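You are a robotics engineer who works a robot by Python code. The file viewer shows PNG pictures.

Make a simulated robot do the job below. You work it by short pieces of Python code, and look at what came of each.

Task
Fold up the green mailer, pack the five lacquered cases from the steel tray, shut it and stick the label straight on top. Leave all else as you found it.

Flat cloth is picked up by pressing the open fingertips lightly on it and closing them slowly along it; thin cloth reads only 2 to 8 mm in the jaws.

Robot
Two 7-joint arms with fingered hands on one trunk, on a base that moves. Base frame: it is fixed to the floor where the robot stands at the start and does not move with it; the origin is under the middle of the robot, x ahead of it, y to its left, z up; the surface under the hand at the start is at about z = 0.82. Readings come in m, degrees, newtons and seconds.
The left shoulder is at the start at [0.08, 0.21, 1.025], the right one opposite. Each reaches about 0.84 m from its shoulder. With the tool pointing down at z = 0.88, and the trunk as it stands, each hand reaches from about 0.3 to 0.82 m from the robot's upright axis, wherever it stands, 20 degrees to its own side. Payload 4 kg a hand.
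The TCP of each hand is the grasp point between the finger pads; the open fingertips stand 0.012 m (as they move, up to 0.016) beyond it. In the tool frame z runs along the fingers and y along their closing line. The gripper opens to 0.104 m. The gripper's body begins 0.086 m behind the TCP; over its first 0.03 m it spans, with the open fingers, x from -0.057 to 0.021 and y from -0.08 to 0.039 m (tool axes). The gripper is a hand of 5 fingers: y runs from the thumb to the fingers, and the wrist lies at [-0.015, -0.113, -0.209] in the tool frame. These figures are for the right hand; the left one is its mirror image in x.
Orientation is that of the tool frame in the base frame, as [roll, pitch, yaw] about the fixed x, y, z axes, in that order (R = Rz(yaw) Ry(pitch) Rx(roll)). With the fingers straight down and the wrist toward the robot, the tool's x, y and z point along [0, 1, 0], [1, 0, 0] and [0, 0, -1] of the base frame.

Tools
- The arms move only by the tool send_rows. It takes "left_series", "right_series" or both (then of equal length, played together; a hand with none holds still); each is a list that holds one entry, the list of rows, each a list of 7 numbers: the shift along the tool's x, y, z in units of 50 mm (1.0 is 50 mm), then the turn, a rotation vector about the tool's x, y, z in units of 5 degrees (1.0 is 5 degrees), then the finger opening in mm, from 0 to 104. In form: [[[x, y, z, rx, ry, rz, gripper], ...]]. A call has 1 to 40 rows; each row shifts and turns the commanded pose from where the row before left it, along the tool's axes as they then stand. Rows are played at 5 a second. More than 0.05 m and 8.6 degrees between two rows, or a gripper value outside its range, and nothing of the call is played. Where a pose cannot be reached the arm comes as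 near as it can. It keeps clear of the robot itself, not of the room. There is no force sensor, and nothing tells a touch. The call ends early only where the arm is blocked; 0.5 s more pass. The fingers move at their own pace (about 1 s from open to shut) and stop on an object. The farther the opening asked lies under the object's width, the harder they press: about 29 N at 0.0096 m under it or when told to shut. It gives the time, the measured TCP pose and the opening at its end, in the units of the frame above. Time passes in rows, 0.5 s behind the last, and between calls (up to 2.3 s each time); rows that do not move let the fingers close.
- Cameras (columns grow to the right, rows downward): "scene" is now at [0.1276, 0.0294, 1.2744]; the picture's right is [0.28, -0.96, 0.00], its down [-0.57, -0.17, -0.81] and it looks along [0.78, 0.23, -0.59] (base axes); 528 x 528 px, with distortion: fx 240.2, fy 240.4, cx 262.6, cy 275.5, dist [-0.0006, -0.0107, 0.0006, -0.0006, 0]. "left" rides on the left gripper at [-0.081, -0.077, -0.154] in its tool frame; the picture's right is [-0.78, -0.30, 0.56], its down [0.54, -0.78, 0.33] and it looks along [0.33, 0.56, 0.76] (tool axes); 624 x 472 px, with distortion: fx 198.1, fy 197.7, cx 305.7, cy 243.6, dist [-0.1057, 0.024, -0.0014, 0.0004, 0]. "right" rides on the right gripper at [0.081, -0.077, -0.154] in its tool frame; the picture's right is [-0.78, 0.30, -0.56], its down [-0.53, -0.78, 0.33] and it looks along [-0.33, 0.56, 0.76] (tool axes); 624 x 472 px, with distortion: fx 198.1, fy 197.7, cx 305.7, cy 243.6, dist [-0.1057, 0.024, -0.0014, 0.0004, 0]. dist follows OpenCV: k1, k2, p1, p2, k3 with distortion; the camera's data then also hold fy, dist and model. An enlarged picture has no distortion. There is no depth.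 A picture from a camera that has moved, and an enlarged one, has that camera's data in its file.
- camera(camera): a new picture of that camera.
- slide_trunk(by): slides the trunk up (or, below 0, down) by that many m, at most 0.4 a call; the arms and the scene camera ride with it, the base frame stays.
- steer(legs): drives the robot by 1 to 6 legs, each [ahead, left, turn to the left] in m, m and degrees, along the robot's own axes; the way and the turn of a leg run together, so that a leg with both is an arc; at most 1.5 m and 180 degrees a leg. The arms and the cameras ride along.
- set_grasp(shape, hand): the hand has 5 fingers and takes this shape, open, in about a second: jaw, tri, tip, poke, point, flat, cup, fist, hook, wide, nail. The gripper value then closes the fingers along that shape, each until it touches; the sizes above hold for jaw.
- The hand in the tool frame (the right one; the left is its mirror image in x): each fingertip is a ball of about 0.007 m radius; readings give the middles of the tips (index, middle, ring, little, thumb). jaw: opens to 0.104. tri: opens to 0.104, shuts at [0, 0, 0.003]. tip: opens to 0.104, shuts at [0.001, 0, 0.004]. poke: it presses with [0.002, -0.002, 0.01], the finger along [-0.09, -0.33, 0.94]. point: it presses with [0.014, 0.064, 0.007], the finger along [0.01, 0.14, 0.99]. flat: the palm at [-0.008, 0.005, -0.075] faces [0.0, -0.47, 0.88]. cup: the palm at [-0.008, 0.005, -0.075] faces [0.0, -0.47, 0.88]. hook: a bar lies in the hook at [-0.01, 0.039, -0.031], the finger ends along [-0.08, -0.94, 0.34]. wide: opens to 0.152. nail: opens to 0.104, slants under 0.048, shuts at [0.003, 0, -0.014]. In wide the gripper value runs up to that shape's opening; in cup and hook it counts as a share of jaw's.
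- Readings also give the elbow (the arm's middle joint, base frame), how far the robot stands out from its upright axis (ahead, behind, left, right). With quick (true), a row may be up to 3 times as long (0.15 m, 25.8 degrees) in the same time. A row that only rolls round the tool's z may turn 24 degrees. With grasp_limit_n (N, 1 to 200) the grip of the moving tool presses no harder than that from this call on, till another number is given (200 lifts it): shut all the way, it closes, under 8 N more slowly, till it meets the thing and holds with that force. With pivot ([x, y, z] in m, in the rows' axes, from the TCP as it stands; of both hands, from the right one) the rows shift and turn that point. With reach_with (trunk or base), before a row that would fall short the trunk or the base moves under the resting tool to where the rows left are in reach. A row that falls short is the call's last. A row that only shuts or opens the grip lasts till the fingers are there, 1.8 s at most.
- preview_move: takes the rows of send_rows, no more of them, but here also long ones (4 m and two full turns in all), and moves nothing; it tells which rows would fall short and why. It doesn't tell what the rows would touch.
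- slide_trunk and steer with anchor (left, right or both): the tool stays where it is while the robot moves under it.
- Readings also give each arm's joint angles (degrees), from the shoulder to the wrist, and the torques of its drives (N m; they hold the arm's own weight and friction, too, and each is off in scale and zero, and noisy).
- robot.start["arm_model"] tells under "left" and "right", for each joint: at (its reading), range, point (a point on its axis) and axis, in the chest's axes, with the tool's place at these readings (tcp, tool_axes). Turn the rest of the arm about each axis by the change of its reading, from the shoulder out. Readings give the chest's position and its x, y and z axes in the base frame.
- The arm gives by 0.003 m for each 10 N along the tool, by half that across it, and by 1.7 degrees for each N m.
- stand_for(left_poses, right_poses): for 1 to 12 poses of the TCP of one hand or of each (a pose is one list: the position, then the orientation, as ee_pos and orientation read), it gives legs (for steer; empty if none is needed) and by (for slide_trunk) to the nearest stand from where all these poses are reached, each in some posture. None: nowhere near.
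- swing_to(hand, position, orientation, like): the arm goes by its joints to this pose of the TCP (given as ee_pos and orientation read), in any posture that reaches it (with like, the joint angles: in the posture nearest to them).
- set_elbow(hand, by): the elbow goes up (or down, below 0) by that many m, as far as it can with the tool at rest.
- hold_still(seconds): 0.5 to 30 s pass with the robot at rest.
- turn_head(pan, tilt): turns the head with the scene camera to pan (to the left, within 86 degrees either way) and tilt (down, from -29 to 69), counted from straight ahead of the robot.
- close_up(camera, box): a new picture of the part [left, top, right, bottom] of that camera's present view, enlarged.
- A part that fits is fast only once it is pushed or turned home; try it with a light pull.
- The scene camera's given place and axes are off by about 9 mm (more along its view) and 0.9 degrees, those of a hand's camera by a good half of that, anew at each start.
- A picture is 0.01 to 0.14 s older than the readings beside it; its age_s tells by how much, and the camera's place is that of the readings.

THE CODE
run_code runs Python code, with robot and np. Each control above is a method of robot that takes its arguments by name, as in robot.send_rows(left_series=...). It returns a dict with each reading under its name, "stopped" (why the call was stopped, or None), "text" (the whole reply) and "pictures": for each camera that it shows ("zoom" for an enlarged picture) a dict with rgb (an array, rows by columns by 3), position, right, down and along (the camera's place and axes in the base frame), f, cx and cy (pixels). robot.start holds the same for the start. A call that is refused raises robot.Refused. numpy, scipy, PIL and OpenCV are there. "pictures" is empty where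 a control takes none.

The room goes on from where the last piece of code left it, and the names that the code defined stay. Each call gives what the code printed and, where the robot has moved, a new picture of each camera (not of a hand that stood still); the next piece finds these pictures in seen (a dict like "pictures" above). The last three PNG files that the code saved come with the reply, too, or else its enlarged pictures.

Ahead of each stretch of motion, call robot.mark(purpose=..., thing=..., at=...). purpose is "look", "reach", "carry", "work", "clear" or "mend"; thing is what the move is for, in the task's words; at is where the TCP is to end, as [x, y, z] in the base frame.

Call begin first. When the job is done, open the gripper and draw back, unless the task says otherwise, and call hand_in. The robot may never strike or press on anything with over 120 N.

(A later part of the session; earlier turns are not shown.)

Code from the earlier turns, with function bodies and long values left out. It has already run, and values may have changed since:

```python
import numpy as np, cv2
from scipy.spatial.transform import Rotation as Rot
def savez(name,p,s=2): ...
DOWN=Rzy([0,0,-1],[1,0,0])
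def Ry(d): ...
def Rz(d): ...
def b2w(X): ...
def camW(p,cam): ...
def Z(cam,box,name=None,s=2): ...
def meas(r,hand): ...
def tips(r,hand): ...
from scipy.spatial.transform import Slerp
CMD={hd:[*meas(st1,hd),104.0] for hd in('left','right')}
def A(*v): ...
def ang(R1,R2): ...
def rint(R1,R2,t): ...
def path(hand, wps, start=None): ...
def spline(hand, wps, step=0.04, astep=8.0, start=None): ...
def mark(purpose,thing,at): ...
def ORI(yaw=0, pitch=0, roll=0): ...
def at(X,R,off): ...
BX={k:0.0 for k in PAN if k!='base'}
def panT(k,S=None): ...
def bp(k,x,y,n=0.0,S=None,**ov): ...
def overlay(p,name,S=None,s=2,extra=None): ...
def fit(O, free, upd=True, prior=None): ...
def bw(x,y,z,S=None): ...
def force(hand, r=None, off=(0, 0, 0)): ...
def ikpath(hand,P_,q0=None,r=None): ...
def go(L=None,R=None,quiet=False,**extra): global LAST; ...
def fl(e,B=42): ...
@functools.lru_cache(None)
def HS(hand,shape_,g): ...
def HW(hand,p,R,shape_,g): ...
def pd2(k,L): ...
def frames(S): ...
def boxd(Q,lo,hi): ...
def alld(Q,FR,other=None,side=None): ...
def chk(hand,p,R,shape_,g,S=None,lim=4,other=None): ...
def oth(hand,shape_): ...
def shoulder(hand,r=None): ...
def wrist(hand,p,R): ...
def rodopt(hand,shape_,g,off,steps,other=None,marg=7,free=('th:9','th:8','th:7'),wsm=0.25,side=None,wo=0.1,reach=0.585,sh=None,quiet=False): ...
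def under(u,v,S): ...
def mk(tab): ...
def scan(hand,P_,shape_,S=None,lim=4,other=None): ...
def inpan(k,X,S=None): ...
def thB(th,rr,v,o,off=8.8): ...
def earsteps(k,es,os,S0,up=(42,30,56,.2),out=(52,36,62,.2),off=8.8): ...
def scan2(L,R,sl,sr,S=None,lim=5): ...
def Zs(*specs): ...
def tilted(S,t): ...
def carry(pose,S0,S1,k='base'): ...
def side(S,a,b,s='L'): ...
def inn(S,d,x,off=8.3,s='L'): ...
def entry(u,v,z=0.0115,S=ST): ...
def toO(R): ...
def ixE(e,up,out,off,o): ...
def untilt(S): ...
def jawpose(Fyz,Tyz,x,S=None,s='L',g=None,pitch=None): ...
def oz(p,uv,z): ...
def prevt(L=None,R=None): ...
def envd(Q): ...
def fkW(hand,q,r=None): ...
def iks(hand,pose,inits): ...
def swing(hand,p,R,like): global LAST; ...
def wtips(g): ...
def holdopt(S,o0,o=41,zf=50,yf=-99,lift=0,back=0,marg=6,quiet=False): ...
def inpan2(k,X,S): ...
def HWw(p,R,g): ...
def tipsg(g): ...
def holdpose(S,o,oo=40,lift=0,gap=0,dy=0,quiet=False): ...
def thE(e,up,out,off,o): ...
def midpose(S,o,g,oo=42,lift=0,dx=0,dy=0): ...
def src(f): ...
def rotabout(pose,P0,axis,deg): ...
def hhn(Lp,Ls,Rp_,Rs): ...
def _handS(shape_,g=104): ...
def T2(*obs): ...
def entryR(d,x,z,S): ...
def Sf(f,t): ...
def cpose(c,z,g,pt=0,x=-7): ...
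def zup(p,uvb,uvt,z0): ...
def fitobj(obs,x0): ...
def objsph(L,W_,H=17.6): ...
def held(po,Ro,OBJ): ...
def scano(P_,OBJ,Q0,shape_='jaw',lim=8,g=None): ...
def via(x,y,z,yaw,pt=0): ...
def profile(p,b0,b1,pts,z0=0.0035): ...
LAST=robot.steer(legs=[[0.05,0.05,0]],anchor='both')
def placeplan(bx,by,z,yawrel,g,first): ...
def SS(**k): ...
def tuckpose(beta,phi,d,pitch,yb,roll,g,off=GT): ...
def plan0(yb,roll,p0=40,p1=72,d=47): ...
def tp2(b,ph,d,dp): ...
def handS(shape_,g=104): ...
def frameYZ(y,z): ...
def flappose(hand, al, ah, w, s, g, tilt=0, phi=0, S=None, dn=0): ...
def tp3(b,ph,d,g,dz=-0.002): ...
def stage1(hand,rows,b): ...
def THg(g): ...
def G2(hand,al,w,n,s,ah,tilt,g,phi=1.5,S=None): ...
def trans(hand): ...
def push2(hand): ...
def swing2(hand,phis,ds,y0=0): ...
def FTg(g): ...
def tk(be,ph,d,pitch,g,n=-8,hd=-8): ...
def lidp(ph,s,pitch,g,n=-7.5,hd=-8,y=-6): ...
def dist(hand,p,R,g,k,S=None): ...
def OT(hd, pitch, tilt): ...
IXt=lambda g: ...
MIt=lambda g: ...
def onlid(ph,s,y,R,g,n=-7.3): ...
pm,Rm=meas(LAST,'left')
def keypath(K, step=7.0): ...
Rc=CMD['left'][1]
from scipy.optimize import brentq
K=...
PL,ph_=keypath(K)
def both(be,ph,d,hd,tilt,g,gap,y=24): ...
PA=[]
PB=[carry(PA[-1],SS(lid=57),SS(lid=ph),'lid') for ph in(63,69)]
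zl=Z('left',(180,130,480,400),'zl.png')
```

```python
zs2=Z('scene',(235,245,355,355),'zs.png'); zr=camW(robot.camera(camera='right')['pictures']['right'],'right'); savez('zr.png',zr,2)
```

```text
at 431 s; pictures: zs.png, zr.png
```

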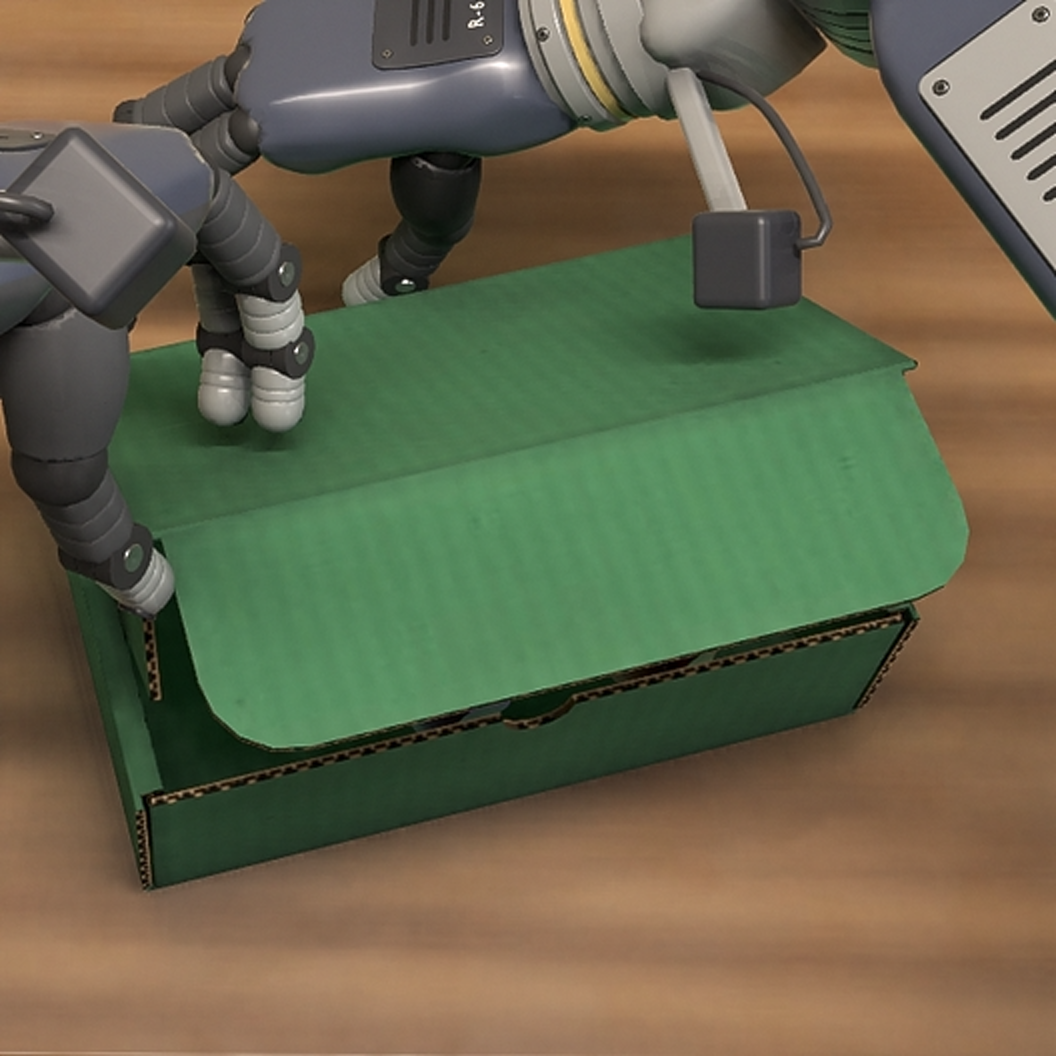

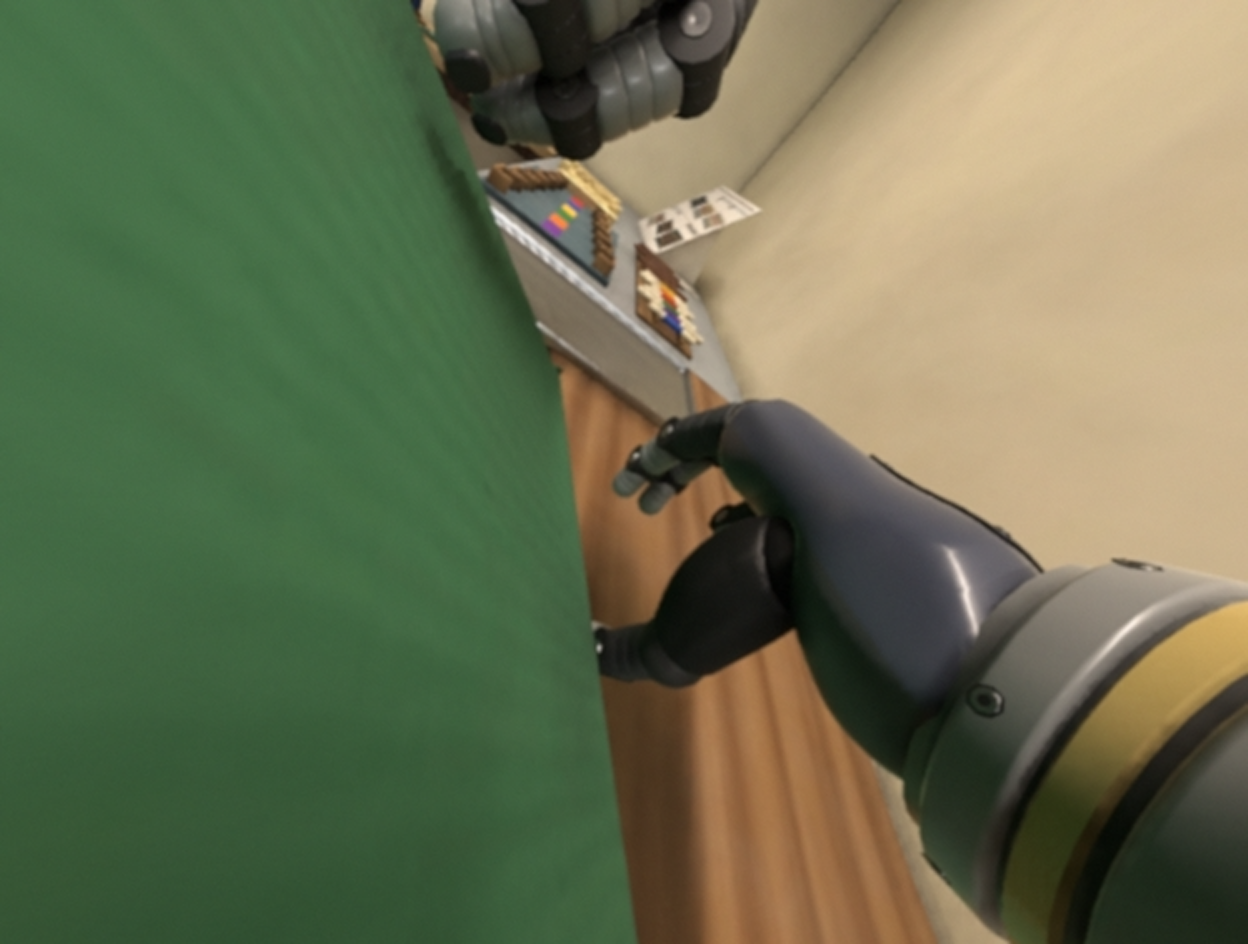

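```python
O=[(zs2,(147,888),'base',(-74.7,117.7)),(zs2,(857,711),'base',(-74.7,-117.7)),(zs2,(152,799),'F',(-143,115)),(zs2,(905,616),'F',(-143,-115)),(zs2,(503,720),'F',(-143,10.5)),(zs2,(576,701),'F',(-143,-10.5)),(zs2,(917,363),'lid',(289.5,-107.5)),(zs2,(420,721),'tuck',(353.5,50),(353.5,0)),(zs2,(820,622),'tuck',(353.5,-50),(353.5,0)),(zs2,(158,699),'dL',(261.5,167)),
   (zl,(809,94),'lid',(289.5,-107.5)),(zl,(541,568),'lid',(289.5,107.5)),(zl,(597,168),'B',(144.5,-115)),(zl,(870,400),'tuck',(353.5,0),(353.5,50)),(zl,(640,678),'sL',(-75.5,188))]
BX.update(x=30,y=-10,yaw=14,lid=50)
fit(O,['x','y','yaw','lid','tuck','dL'],upd=True)
T_=tips(LAST,'left'); print(inpan('lid',T_[0])-A(144.5,0,0),inpan('lid',T_[1])-A(144.5,0,0),inpan('tuck',T_[4])-A(289.5,0,0))
print(chk('left',*meas(LAST,'left'),'tri',48,lim=12),'|',chk('right',*meas(LAST,'right'),'tri',62,lim=15))
print(bp('dL',206,167)); overlay(zs2,'ov.png')
```

```text
{'x': 31.2, 'y': -2.6, 'yaw': 13.7, 'lid': 52.0, 'tuck': 36.2, 'dL': 88.9} res mm [1.6 0.9 1.6 1.1 1.1 0.4 1.8 0.2 0.1 0.1 0.6 1.7 2.5 0.6 2.3]
[118.7  62.5 -17.1] [107.4  74.6 -16.8] [ 12.9 109.2  -0.1]
th:8-lid 3 th:9-dL 10 th:9-tuck -3 | th:4-B 13 cam:0-lid 6 cam:0-tuck 10
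[-0.0049  0.1004  0.0625]
at 431 s; pictures: ov.png
```

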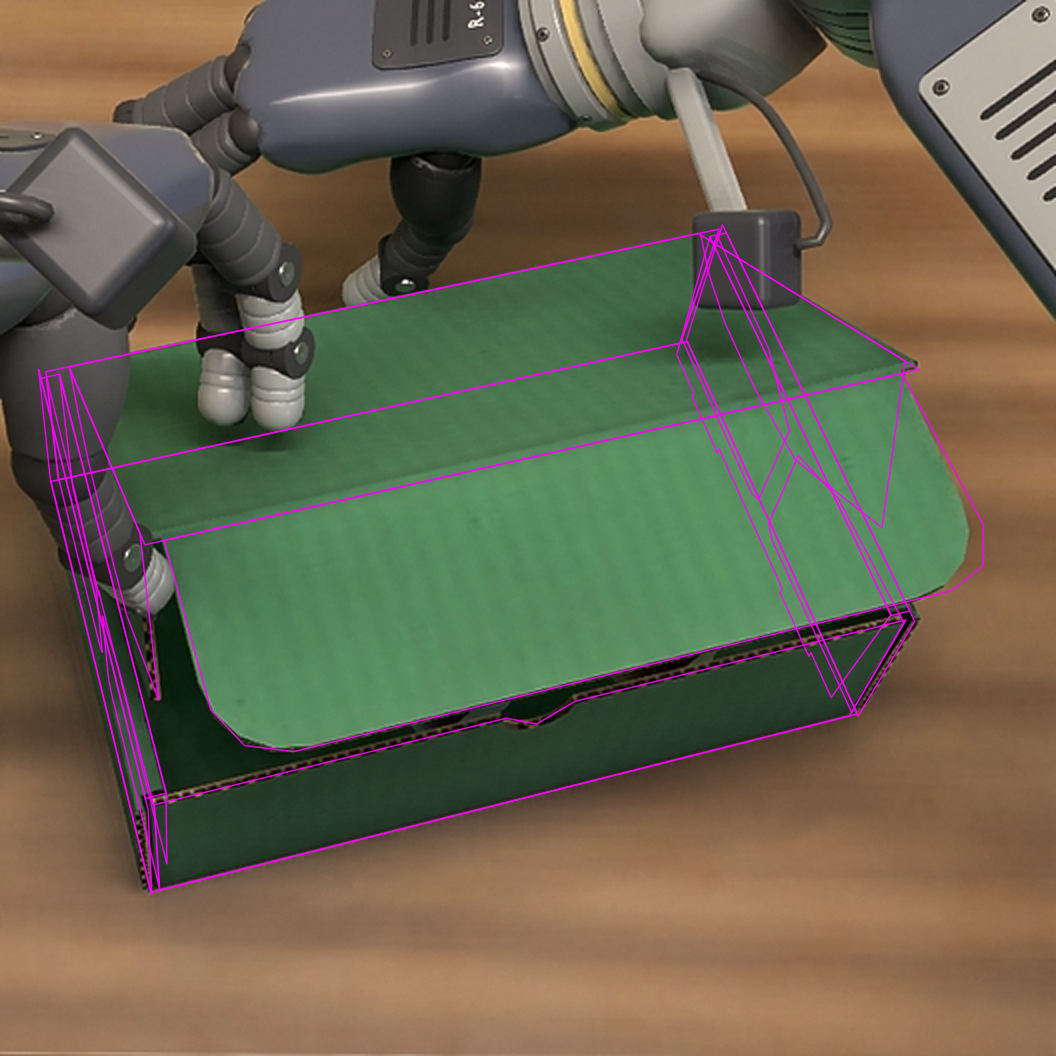

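```python
BX.update(tuck=38)
Rc=CMD['left'][1]; pm,Rm=meas(LAST,'left'); print(inpan('lid',pm+Rm@FTg(48))-A(144.5,0,0), toO(Rz(-BX['yaw'])@Rc))
bias=A(0.002,-0.001,-0.004)
K=[(49,113,69,Rc,48),(53,113,71,OT(-39,-16,22),48),(55,118,62,OT(-34,-22,20),48),(57,130,4,OT(-20,-14,18),48)]
PL,ph_=keypath(K); PL=[(p+bias,R,g) for p,R,g in PL]
for w,ph in zip(PL,ph_):
    S=SS(lid=max(ph,52),tuck=37); p=w[0]-bias; print(round(ph),w[0].round(3),inpan('tuck',p+w[1]@THg(w[2]),S)-A(289.5,0,0),chk('left',p,w[1],'tri',w[2],S,8,oth('right','tri')))
Rb=ORI(BX['yaw']+87,18,0); pb=bw(0.093,0.004,0.047); cR=CMD['right']
PR=spline('right',[(bw(0.1,0.025,0.05),rint(cR[1],Rb,0.7),64),(pb,Rb,64)],step=0.012,astep=4)
scan2(None,PR,'tri','tri',lim=8); print(len(PL),len(PR),prevt(PL,PR),(PL[0][0]-CMD['left'][0]).round(4),ikpath('left',PL)[-1])
```

```text
[112.7  68.4 -17.2] (np.float64(-36.72441146568001), np.float64(-6.4673596749143725), np.float64(-21.873243915166558))
52 [-0.019  0.076  0.154] [ 15.9 108.7  -1.6] f0:9-lid 0 th:9-tuck -2
54 [-0.022  0.071  0.155] [ 17.4 103.2  -9.4] f1:9-lid -1 th:9-tuck 1
55 [-0.025  0.059  0.156] [ 21.4  89.9 -15.9] f1:9-lid -1 th:9-tuck 7
56 [-0.025  0.044  0.156] [ 25.8  73.9 -16.4] f1:9-lid -1 th:9-tuck 8
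56 [-0.026  0.028  0.156] [ 30.   57.7 -16.9] f1:9-lid -1
57 [-0.026  0.013  0.156] [ 34.1  41.3 -17.3] f1:9-lid -1
57 [-0.026 -0.003  0.156] [ 37.9  24.9 -17.8] f1:9-lid -1 f0:9-tuck 7
2 L [-0.016  0.077  0.161]  | R [0.123 0.046 0.05 ] th:4-B 7 th:4-lid 7 | hh 76
3 L [-0.016  0.077  0.161]  | R [0.121 0.037 0.049] th:4-B 6 th:4-lid 6 | hh 78
4 L [-0.016  0.077  0.161]  | R [0.121 0.023 0.047] th:4-B 3 th:4-lid 3 | hh 83
7 5 every row is in reach [-0.0051  0.     -0.0031] (array([ 16.,  72., -89., 108.,  50., -80.,  94.]), np.float64(0.0), np.float64(0.0))
at 431 s; pictures: scene
```

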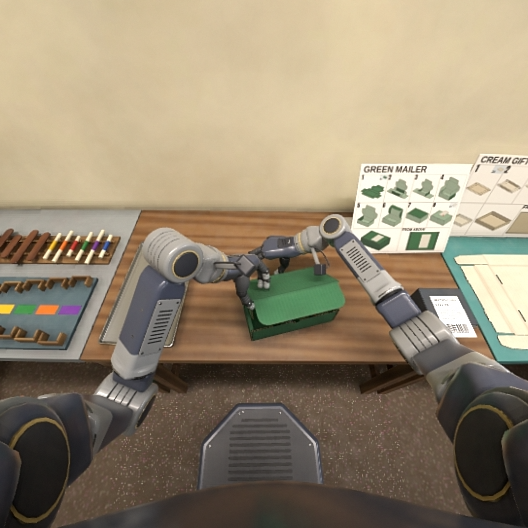

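```python
rows=[(52,113,74,-39,-13,22),(54,113,75,-40,-20,21),(55.5,115,73,-37,-24,20),(56.5,119,57,-32,-23,20),(57,123,39,-28,-20,19),(57,127,21,-24,-17,19),(57,130,4,-20,-13,18)]
PL=[onlid(ph,s,y,OT(hd,pt,tl),48) for ph,s,y,hd,pt,tl in rows]
for w,r_ in zip(PL,rows):
    S=SS(lid=r_[0]-1,tuck=37); print(w[0].round(3),inpan('tuck',w[0]+w[1]@THg(w[2]),S)-A(289.5,0,0),chk('left',w[0],w[1],'tri',w[2],S,8))
PL=[(p+bias,R,g) for p,R,g in PL]; print(prevt(PL,PR))
if 'every row' in prevt(PL,PR) and 'short' not in prevt(PL,PR):
    mark('mend','tuck flap of the green mailer',PL[-1][0])
    go(PL,PR); print(force('left'),b2w(np.array(LAST['left_elbow'])).round(3))
    zs=Z('scene',(235,245,355,355),'zs.png'); zl=Z('left',(180,130,480,400),'zl.png')
    overlay(zl,'zl.png',S=SS(lid=57,tuck=38))
```

```text
[-0.022  0.081  0.158] [ 17.9 112.3   0.7] f0:9-lid -2 th:9-tuck 2
[-0.023  0.081  0.158] [ 15.  112.6  -8. ] f0:9-lid -2 th:9-tuck 5
[-0.026  0.076  0.159] [ 16.6 107.2 -14.1] f1:9-lid -3 th:9-tuck 7
[-0.028  0.058  0.159] [ 22.6  87.4 -16.4] f1:9-lid -3 th:9-tuck 8
[-0.029  0.038  0.159] [ 28.7  66.6 -16.5] f1:9-lid -3
[-0.029  0.018  0.16 ] [ 34.8  45.4 -16.2] f1:9-lid -4 f0:9-tuck 7
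[-0.029 -0.002  0.159] [ 40.1  25.  -14. ] f1:9-lid -4 f0:9-tuck 5
every row is in reach
left p [-0.0286 -0.0019  0.1591] err mm [-2.   0.6  3.6] rot [-0.2 -0.6 -0.2] gap 0.0481 q [  -3.   34.  -46.  110.   17. -104.   61.] tq [0.12, 7.62, 0.46, 2.03, -0.15, 0.19, -0.11]
right p [0.1191 0.0233 0.0464] err mm [-1.5 -0.  -0.6] rot [ 0.1 -0.1  0. ] gap 0.0617 q [ 21.  51. -55.  47.  95. -83. -92.] tq [0.67, 14.22, 4.75, 4.59, 1.11, -0.12, -0.06]
[-0.6  0.9 -3.4] [-0.167  0.288  0.168]
at 433 s; pictures: scene, right, left, zs.png, zl.png
```

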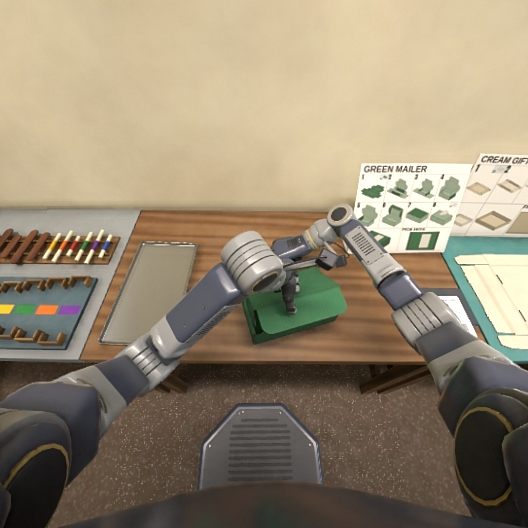

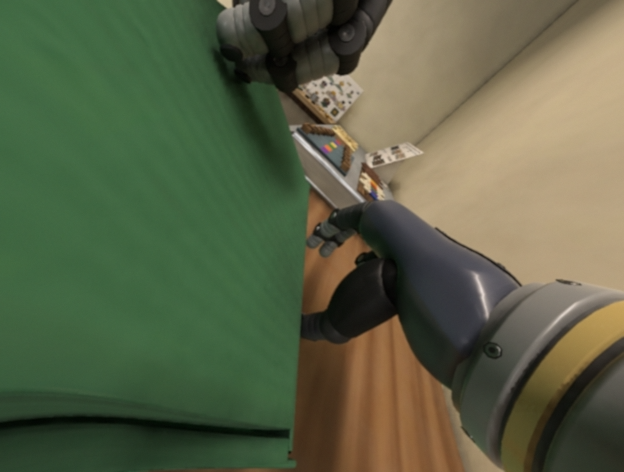

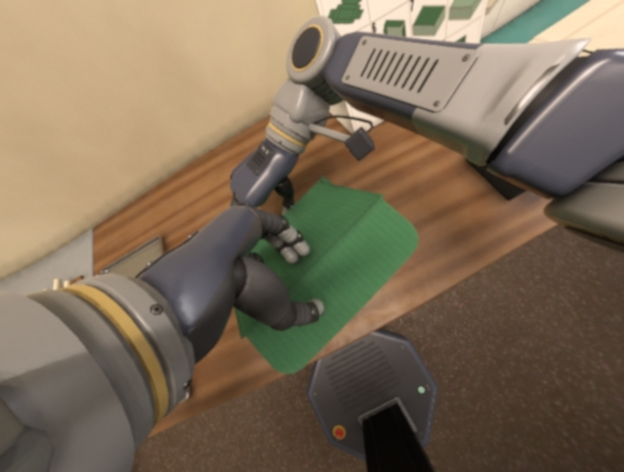

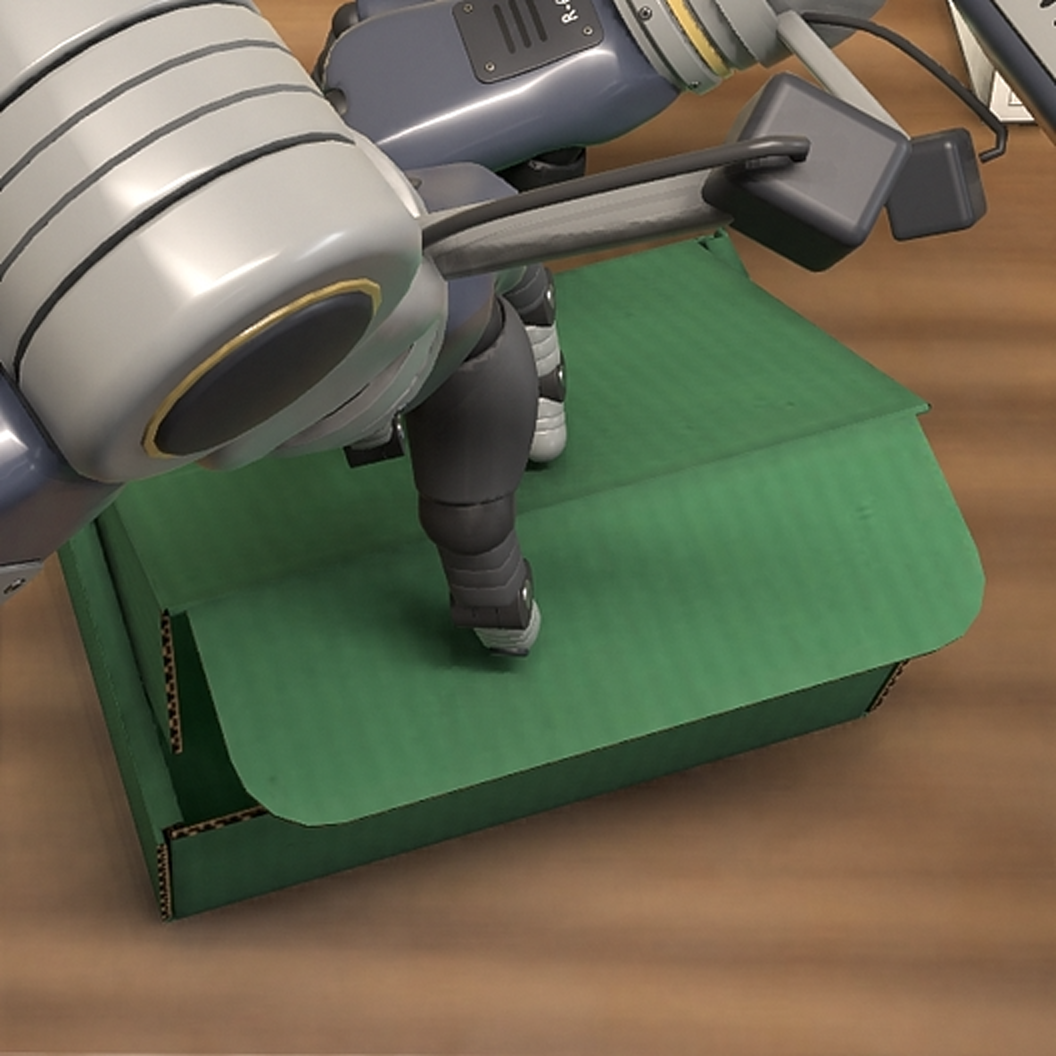

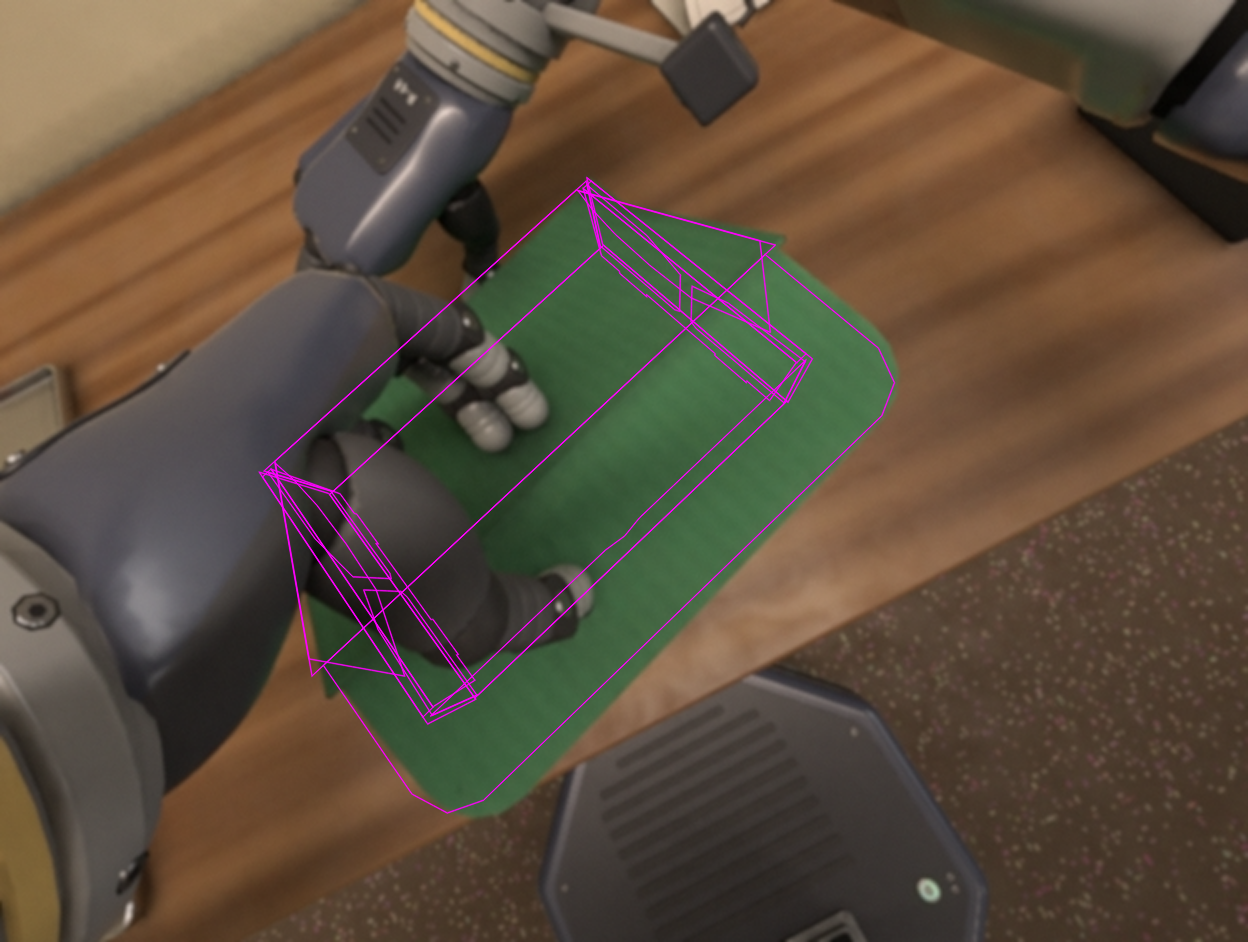

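```python
O=[(zs,(173,920),'base',(-74.7,117.7)),(zs,(868,713),'base',(-74.7,-117.7)),(zs,(174,832),'F',(-143,115)),(zs,(931,407),'lid',(289.5,-107.5)),(zs,(166,612),'lid',(289.5,107.5)),(zs,(450,796),'tuck',(353.5,50),(353.5,0)),(zs,(820,684),'tuck',(353.5,-50),(353.5,0)),(zs,(177,752),'dL',(261.5,167)),(zs,(723,231),'B',(144.5,-115)),
   (zl,(785,236),'lid',(289.5,-107.5)),(zl,(327,697),'lid',(289.5,107.5)),(zl,(600,720),'tuck',(353.5,0),(353.5,50))]
BX.update(lid=57)
fit(O,['x','y','yaw','lid','tuck','dL'],upd=True); BX.update(dL=89)
T_=tips(LAST,'left'); print(inpan('lid',T_[0])-A(144.5,0,0),inpan('lid',T_[1])-A(144.5,0,0),inpan('tuck',T_[4])-A(289.5,0,0))
print(dist('right',*meas(LAST,'right'),62,'B'))
def tk2(be,ph,d,hd,pt,tl,g,y=22):
    R=OT(hd,pt,tl); return (at(bp('tuck',289.5+d,y,-7.6,S=SS(lid=ph,tuck=be)),R,THg(g)),R,g)
rows=[(42,57,42,-21,-6,18,48),(50,57,43,-21,1,17,47),(58,57,43,-20,8,16,46),(66,57,42,-20,15,15,45),(75,57,41,-19,22,13,44),(84,57,40,-18,28,11,43),(93,57,39,-17,33,10,42),(101,57,38,-16,37,8,40),(109,57,38,-15,40,7,38)]
PA=[tk2(*r_) for r_ in rows]
for w,r_ in zip(PA,rows):
    S=SS(lid=r_[1],tuck=r_[0]); print(r_[0],w[0].round(3),inpan('lid',w[0]+w[1]@FTg(w[2]),S)-A(144.5,0,0),chk('left',w[0],w[1],'tri',w[2],S,8,oth('right','tri')))
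PB=[carry(PA[-1],SS(lid=57),SS(lid=ph),'lid') for ph in(63,69)]
print(prevt(PA+PB))
```

```text
{'x': 25.6, 'y': -5.2, 'yaw': 15.8, 'lid': 56.1, 'tuck': 38.9, 'dL': 88.1} res mm [0.9 1.1 1.  0.5 1.  0.6 0.5 1.  2.4 0.8 1.9 0.1]
[129.7  -2.  -11.4] [120.4  12.5  -9. ] [ 33.7  29.7 -14.2]
{'th': 6.5, 'f0': 9.3, 'palm': 48.6}
42 [-0.036 -0.011  0.15 ] [128.9  -0.5  -1.9] f1:9-lid -7 th:9-tuck -1
50 [-0.037 -0.011  0.148] [130.5  -0.3  -2.4] f1:9-lid -6 th:9-tuck -1
58 [-0.037 -0.01   0.145] [131.    1.2  -3.6] f1:9-lid -5 th:9-tuck -1
66 [-0.036 -0.009  0.144] [131.3   2.   -5.5] f1:9-lid -3 th:9-tuck -1
75 [-0.034 -0.008  0.141] [130.9   4.   -7.2] f0:9-lid -1 th:9-tuck -1
84 [-0.032 -0.006  0.139] [129.8   6.   -8.6] f0:9-lid -0 th:9-tuck -1
93 [-0.029 -0.004  0.137] [128.    7.8  -9.9] f0:9-lid 1 th:9-tuck -1
101 [-0.026 -0.002  0.136] [126.6   9.7 -10.4] f0:9-lid 1 th:9-tuck -1
109 [-0.024 -0.001  0.134] [124.2  11.3 -10. ] f0:9-lid 1 th:9-tuck -1
every row is in reach
at 433 s; pictures: scene
```

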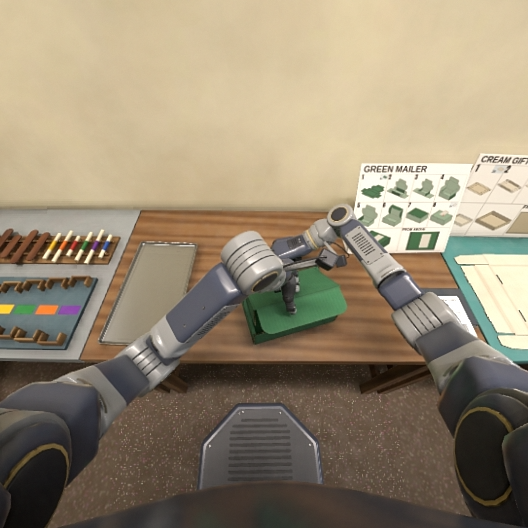

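```python
rows=[(37,57,40,-21,-5,18,48),(45,57,42,-21,3,17,48),(54,57,43,-20,11,16,47),(64,57,42,-20,18,15,46),(74,57,41,-19,24,13,45),(84,57,40,-18,29,11,44),(94,57,39,-17,34,10,42),(103,57,38,-16,38,8,40),(112,57,38,-15,41,7,38)]
PA=[tk2(*r_) for r_ in rows]
for w,r_ in zip(PA,rows):
    S=SS(lid=r_[1],tuck=r_[0]); print(r_[0],inpan('lid',w[0]+w[1]@FTg(w[2]),S)-A(144.5,0,0),chk('left',w[0],w[1],'tri',w[2],S,8))
bias=A(0.002,-0.0005,-0.003); PA=[(p+bias,R,g) for p,R,g in PA]
Rb=ORI(BX['yaw']+87,18,0); pb=bw(0.092,0.008,0.0475)
PR=path('right',[(pb,Rb,64,None,2)]); print(prevt(PA,PR))
mark('work','tuck flap of the green mailer',PA[-1][0])
go(PA,PR); print(force('left'),force('right'),b2w(np.array(LAST['left_elbow'])).round(3))
zs=Z('scene',(235,245,355,355),'zs.png'); zl=Z('left',(220,150,520,420),'zl.png')
overlay(zl,'ov.png',S=SS(lid=57,tuck=106))
```

```text
37 [129.6  -0.5  -7.3] f1:9-lid -2 th:9-tuck -1
45 [132.5  -0.6  -8.4] f1:9-lid -0 th:9-tuck -1
54 [134.5   1.   -8.8] f1:9-lid 0 th:9-tuck -1
64 [134.2   2.   -9.2] f1:9-lid 1 th:9-tuck -1
74 [132.6   3.9  -9.6] f0:9-lid 1 th:9-tuck -1
84 [130.2   5.8 -10. ] f0:9-lid 1 th:9-tuck -1
94 [128.2   7.9 -10.3] f0:9-lid 1 th:9-tuck -1
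103 [126.1   9.8 -10.8] f0:9-lid 2 th:9-tuck -1
112 [123.   11.4 -10.7] f0:9-lid 2 th:9-tuck -1
every row is in reach
left p [-0.0248 -0.0002  0.1339] err mm [-4.7  0.7  3.6] rot [-0.5  0.  -0.3] gap 0.0352 q [  6.  -8. -72. 106. -78. -63.  75.] tq [1.64, 1.7, 0.12, 3.67, -1.1, -0.07, -0.12]
right p [0.1126 0.0281 0.0468] err mm [ 0.7  0.6 -0.7] rot [ 0.2  0.2 -0.3] gap 0.0648 q [ 21.  51. -55.  48.  95. -84. -92.] tq [0.41, 13.7, 4.24, 5.01, 1.19, -0.83, 0.01]
[ 2.3  2.  -3.2] [-2.4  0.6  0.6] [-0.375  0.299  0.126]
at 436 s; pictures: scene, right, left, zs.png, zl.png, ov.png
```

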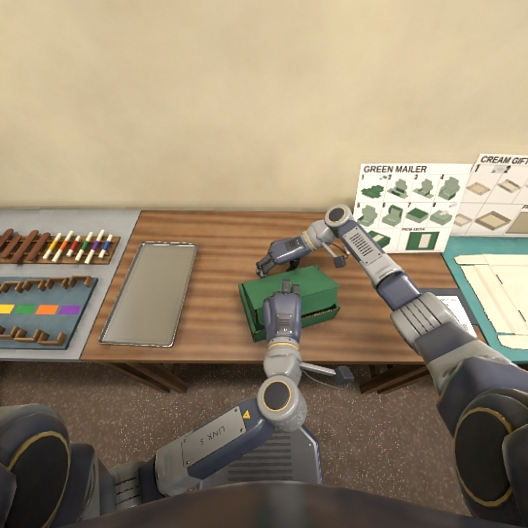

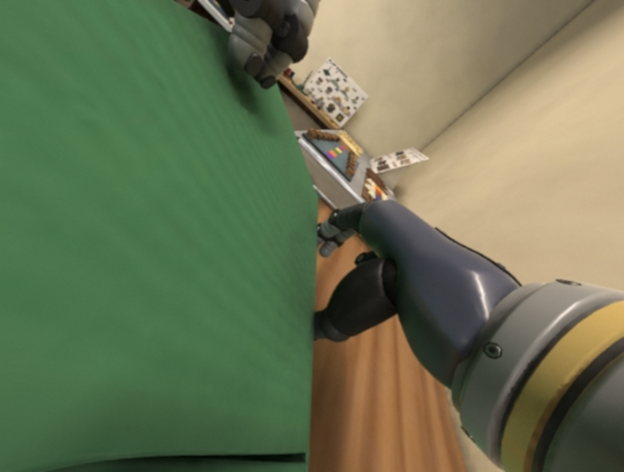

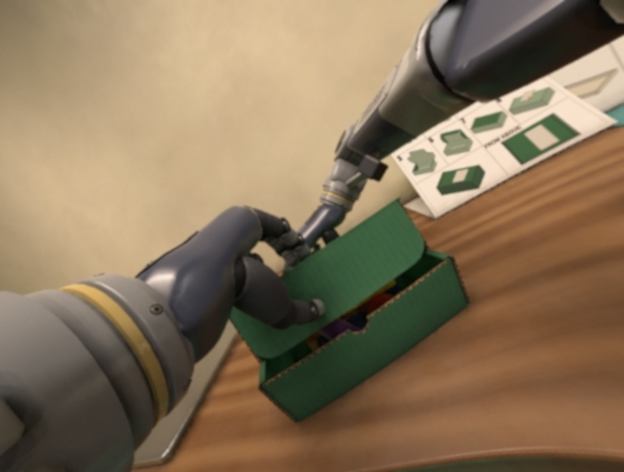

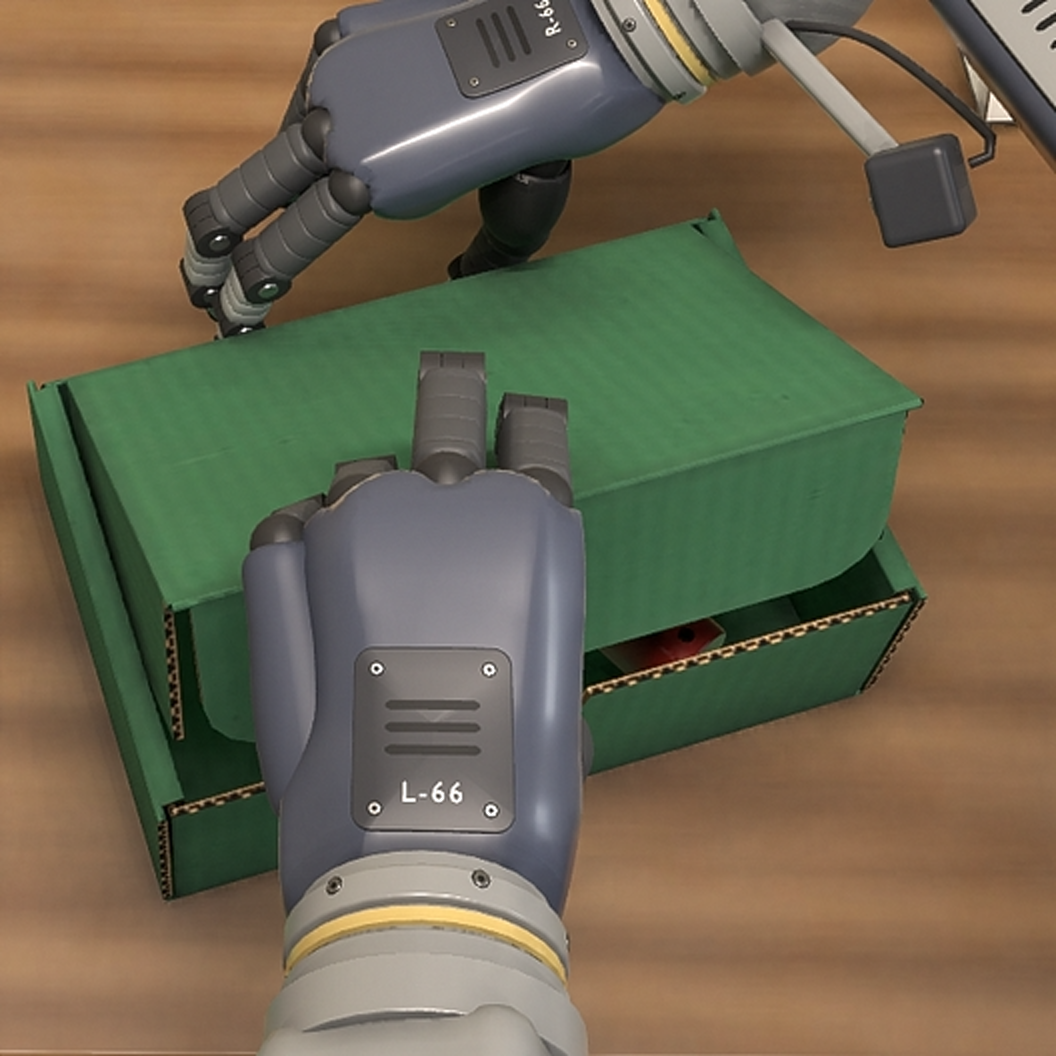

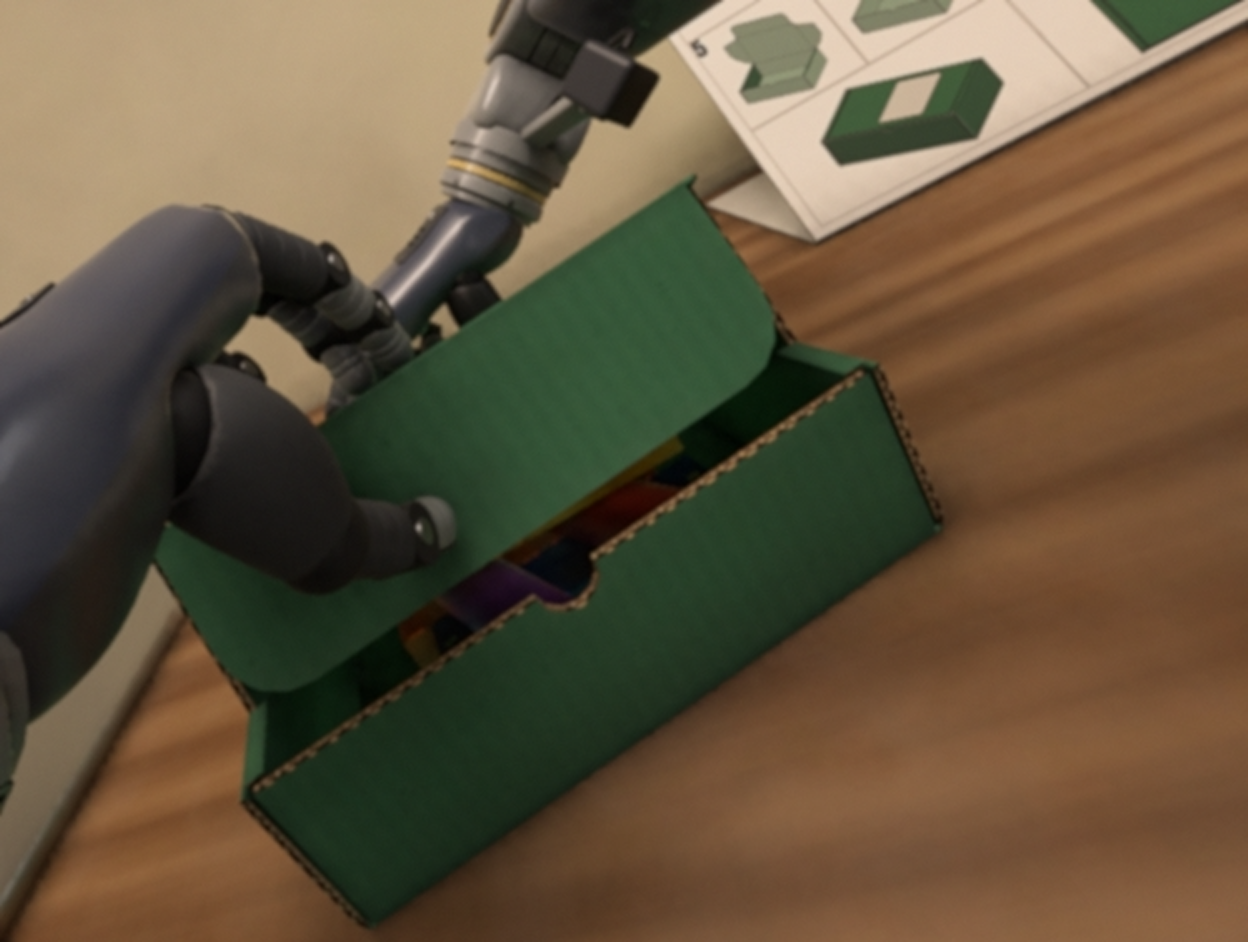

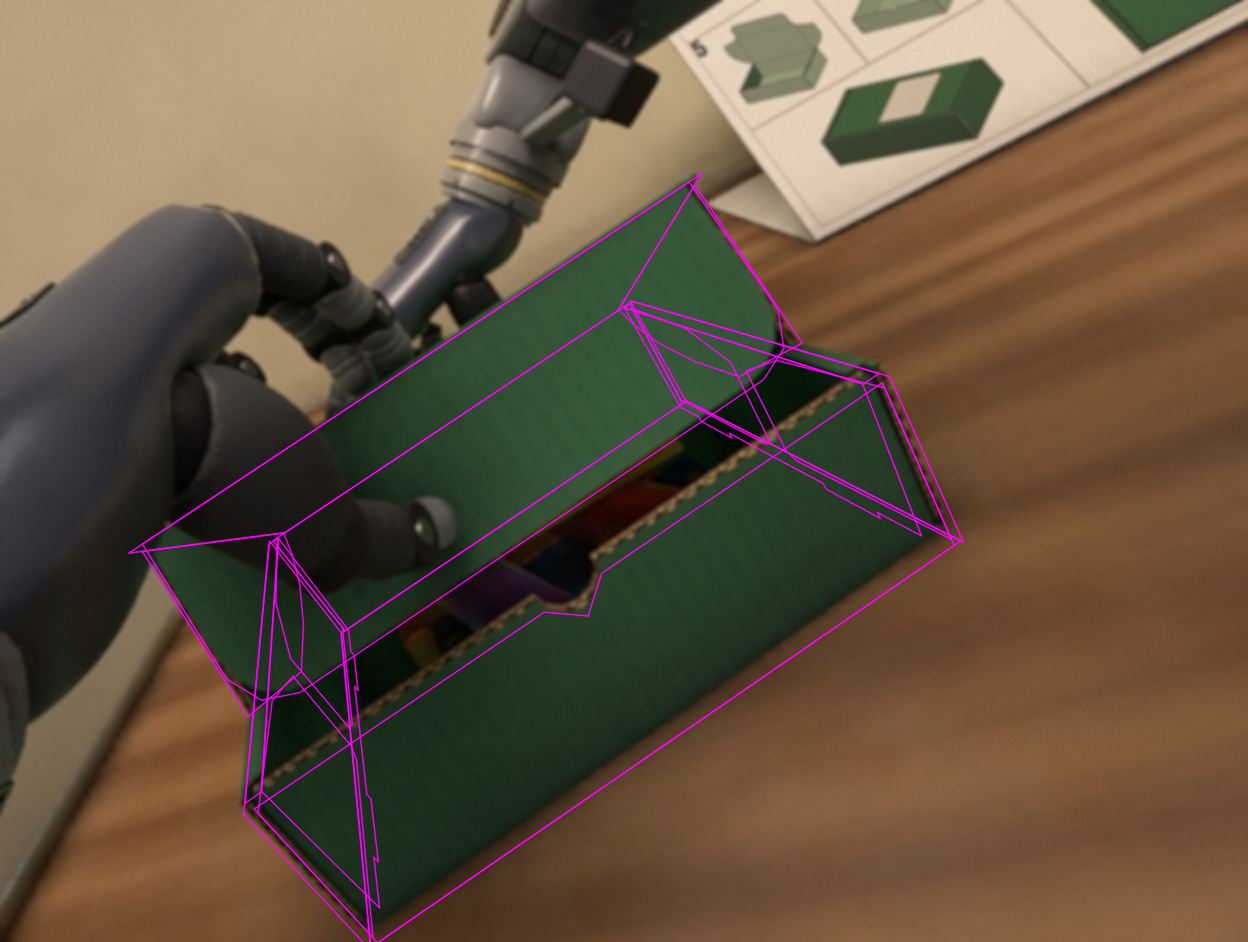

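```python
O=[(zs,(170,898),'base',(-74.7,117.7)),(zs,(861,692),'base',(-74.7,-117.7)),(zs,(172,812),'F',(-143,115)),(zs,(914,597),'F',(-143,-115)),(zs,(922,401),'lid',(289.5,-107.5)),(zs,(168,608),'lid',(289.5,107.5)),(zs,(620,640),'tuck',(353.5,-20),(353.5,0)),(zs,(800,591),'tuck',(353.5,-50),(353.5,0)),(zs,(178,740),'dL',(261.5,167)),(zs,(716,209),'B',(144.5,-115)),(zs,(31,383),'B',(144.5,115)),
   (zl,(696,176),'lid',(289.5,-107.5)),(zl,(500,556),'tuck',(353.5,0),(353.5,50)),(zl,(700,420),'tuck',(353.5,-50),(353.5,0)),(zl,(350,657),'tuck',(353.5,50),(353.5,0)),(zl,(370,924),'base',(-74.7,117.7)),(zl,(941,526),'base',(-74.7,-117.7)),(zl,(254,793),'F',(-143,115)),(zl,(868,370),'F',(-143,-115)),(zl,(535,598),'F',(-143,10.5)),(zl,(592,557),'F',(-143,-10.5))]
BX.update(tuck=105,lid=57)
S0=dict(BX); fit(O,['x','y','z','ry','yaw','lid','tuck','F'],upd=True); S1=dict(BX)
for ph in(S1['lid'],62,64,66,68): print(round(ph),inpan('base',bp('tuck',353.5,0,-1.25,lid=ph)),inpan('base',bp('F',-143,20,1.25)))
T_=tips(LAST,'left'); print(inpan('lid',T_[0])-A(144.5,0,0),inpan('lid',T_[1])-A(144.5,0,0),inpan('tuck',T_[4])-A(289.5,0,0))
print(dist('right',*meas(LAST,'right'),62,'B'))
```

```text
{'x': 31.7, 'y': -3.8, 'z': 3.9, 'ry': -0.4, 'yaw': 16.2, 'lid': 58.5, 'tuck': 104.6, 'F': 90.3} res mm [1.  0.5 1.3 0.9 1.1 1.  0.9 0.1 1.1 3.2 3.4 0.5 0.7 0.8 0.4 0.8 0.9 1.  1.3 1.1 0.6]
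58 [-69.1  -0.   84.1] [-73.1  20.   68.3]
62 [-69.7  -0.   75.3] [-73.1  20.   68.3]
64 [-69.8  -0.   70.2] [-73.1  20.   68.3]
66 [-69.7  -0.   65.2] [-73.1  20.   68.3]
68 [-69.5  -0.   60.2] [-73.1  20.   68.3]
[131.7   4.7  -7.9] [126.1  22.3  -8.8] [36.4 21.2 -9.8]
{'th': -3.0, 'f0': -2.1, 'palm': 44.5}
at 436 s; pictures: none, as the robot has not moved
```

```python
c=CMD['left']; S1=dict(BX); PB=[]
for ph,ds in[(59.5,3),(62.5,4.5),(66.5,4.5),(71.5,4)]:
    p,R,g=carry(c,S1,SS(lid=ph),'lid'); PB.append((p-panT('lid',SS(lid=ph))[0][:,0]*ds/1000,R,g))
print(prevt(PB)); scan2(PB,None,'tri','tri',S=lambda i:SS(lid=[59.5,62.5,66.5,71.5][i],tuck=110),lim=8)
mark('work','lid of the green mailer',PB[-1][0])
go(PB); print(force('left'),force('right'),b2w(np.array(LAST['left_elbow'])).round(3))
zs=Z('scene',(235,245,355,355),'zs.png'); zl=Z('left',(220,150,520,420),'zl.png')
```

```text
every row is in reach
0 L [-0.019 -0.     0.127] f0:9-lid -1 th:9-tuck -3 | R [0.113 0.028 0.047]  | hh 84
1 L [-0.02  -0.001  0.119] f0:9-lid -1 th:9-tuck -4 | R [0.113 0.028 0.047]  | hh 86
2 L [-0.023 -0.002  0.111] f0:9-lid -1 th:9-tuck -4 | R [0.113 0.028 0.047]  | hh 90
3 L [-0.026 -0.003  0.1  ] th:9-F -0 f0:9-lid -1 th:9-tuck -3 | R [0.113 0.028 0.047]  | hh 95
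left p [-0.0297 -0.0004  0.1049] err mm [-4.1  2.1  5. ] rot [-0.3 -0.1 -0.3] gap 0.0387 q [  -2.  -13.  -62.   93. -104.  -60.   95.] tq [1.7, 1.25, -0.02, 4.05, -0.87, -0.59, -0.15]
[ 1.6  2.4 -3.1] [-2.9 -0.   0. ] [-0.399  0.303  0.132]
at 437 s; pictures: scene, left, zs.png, zl.png
```

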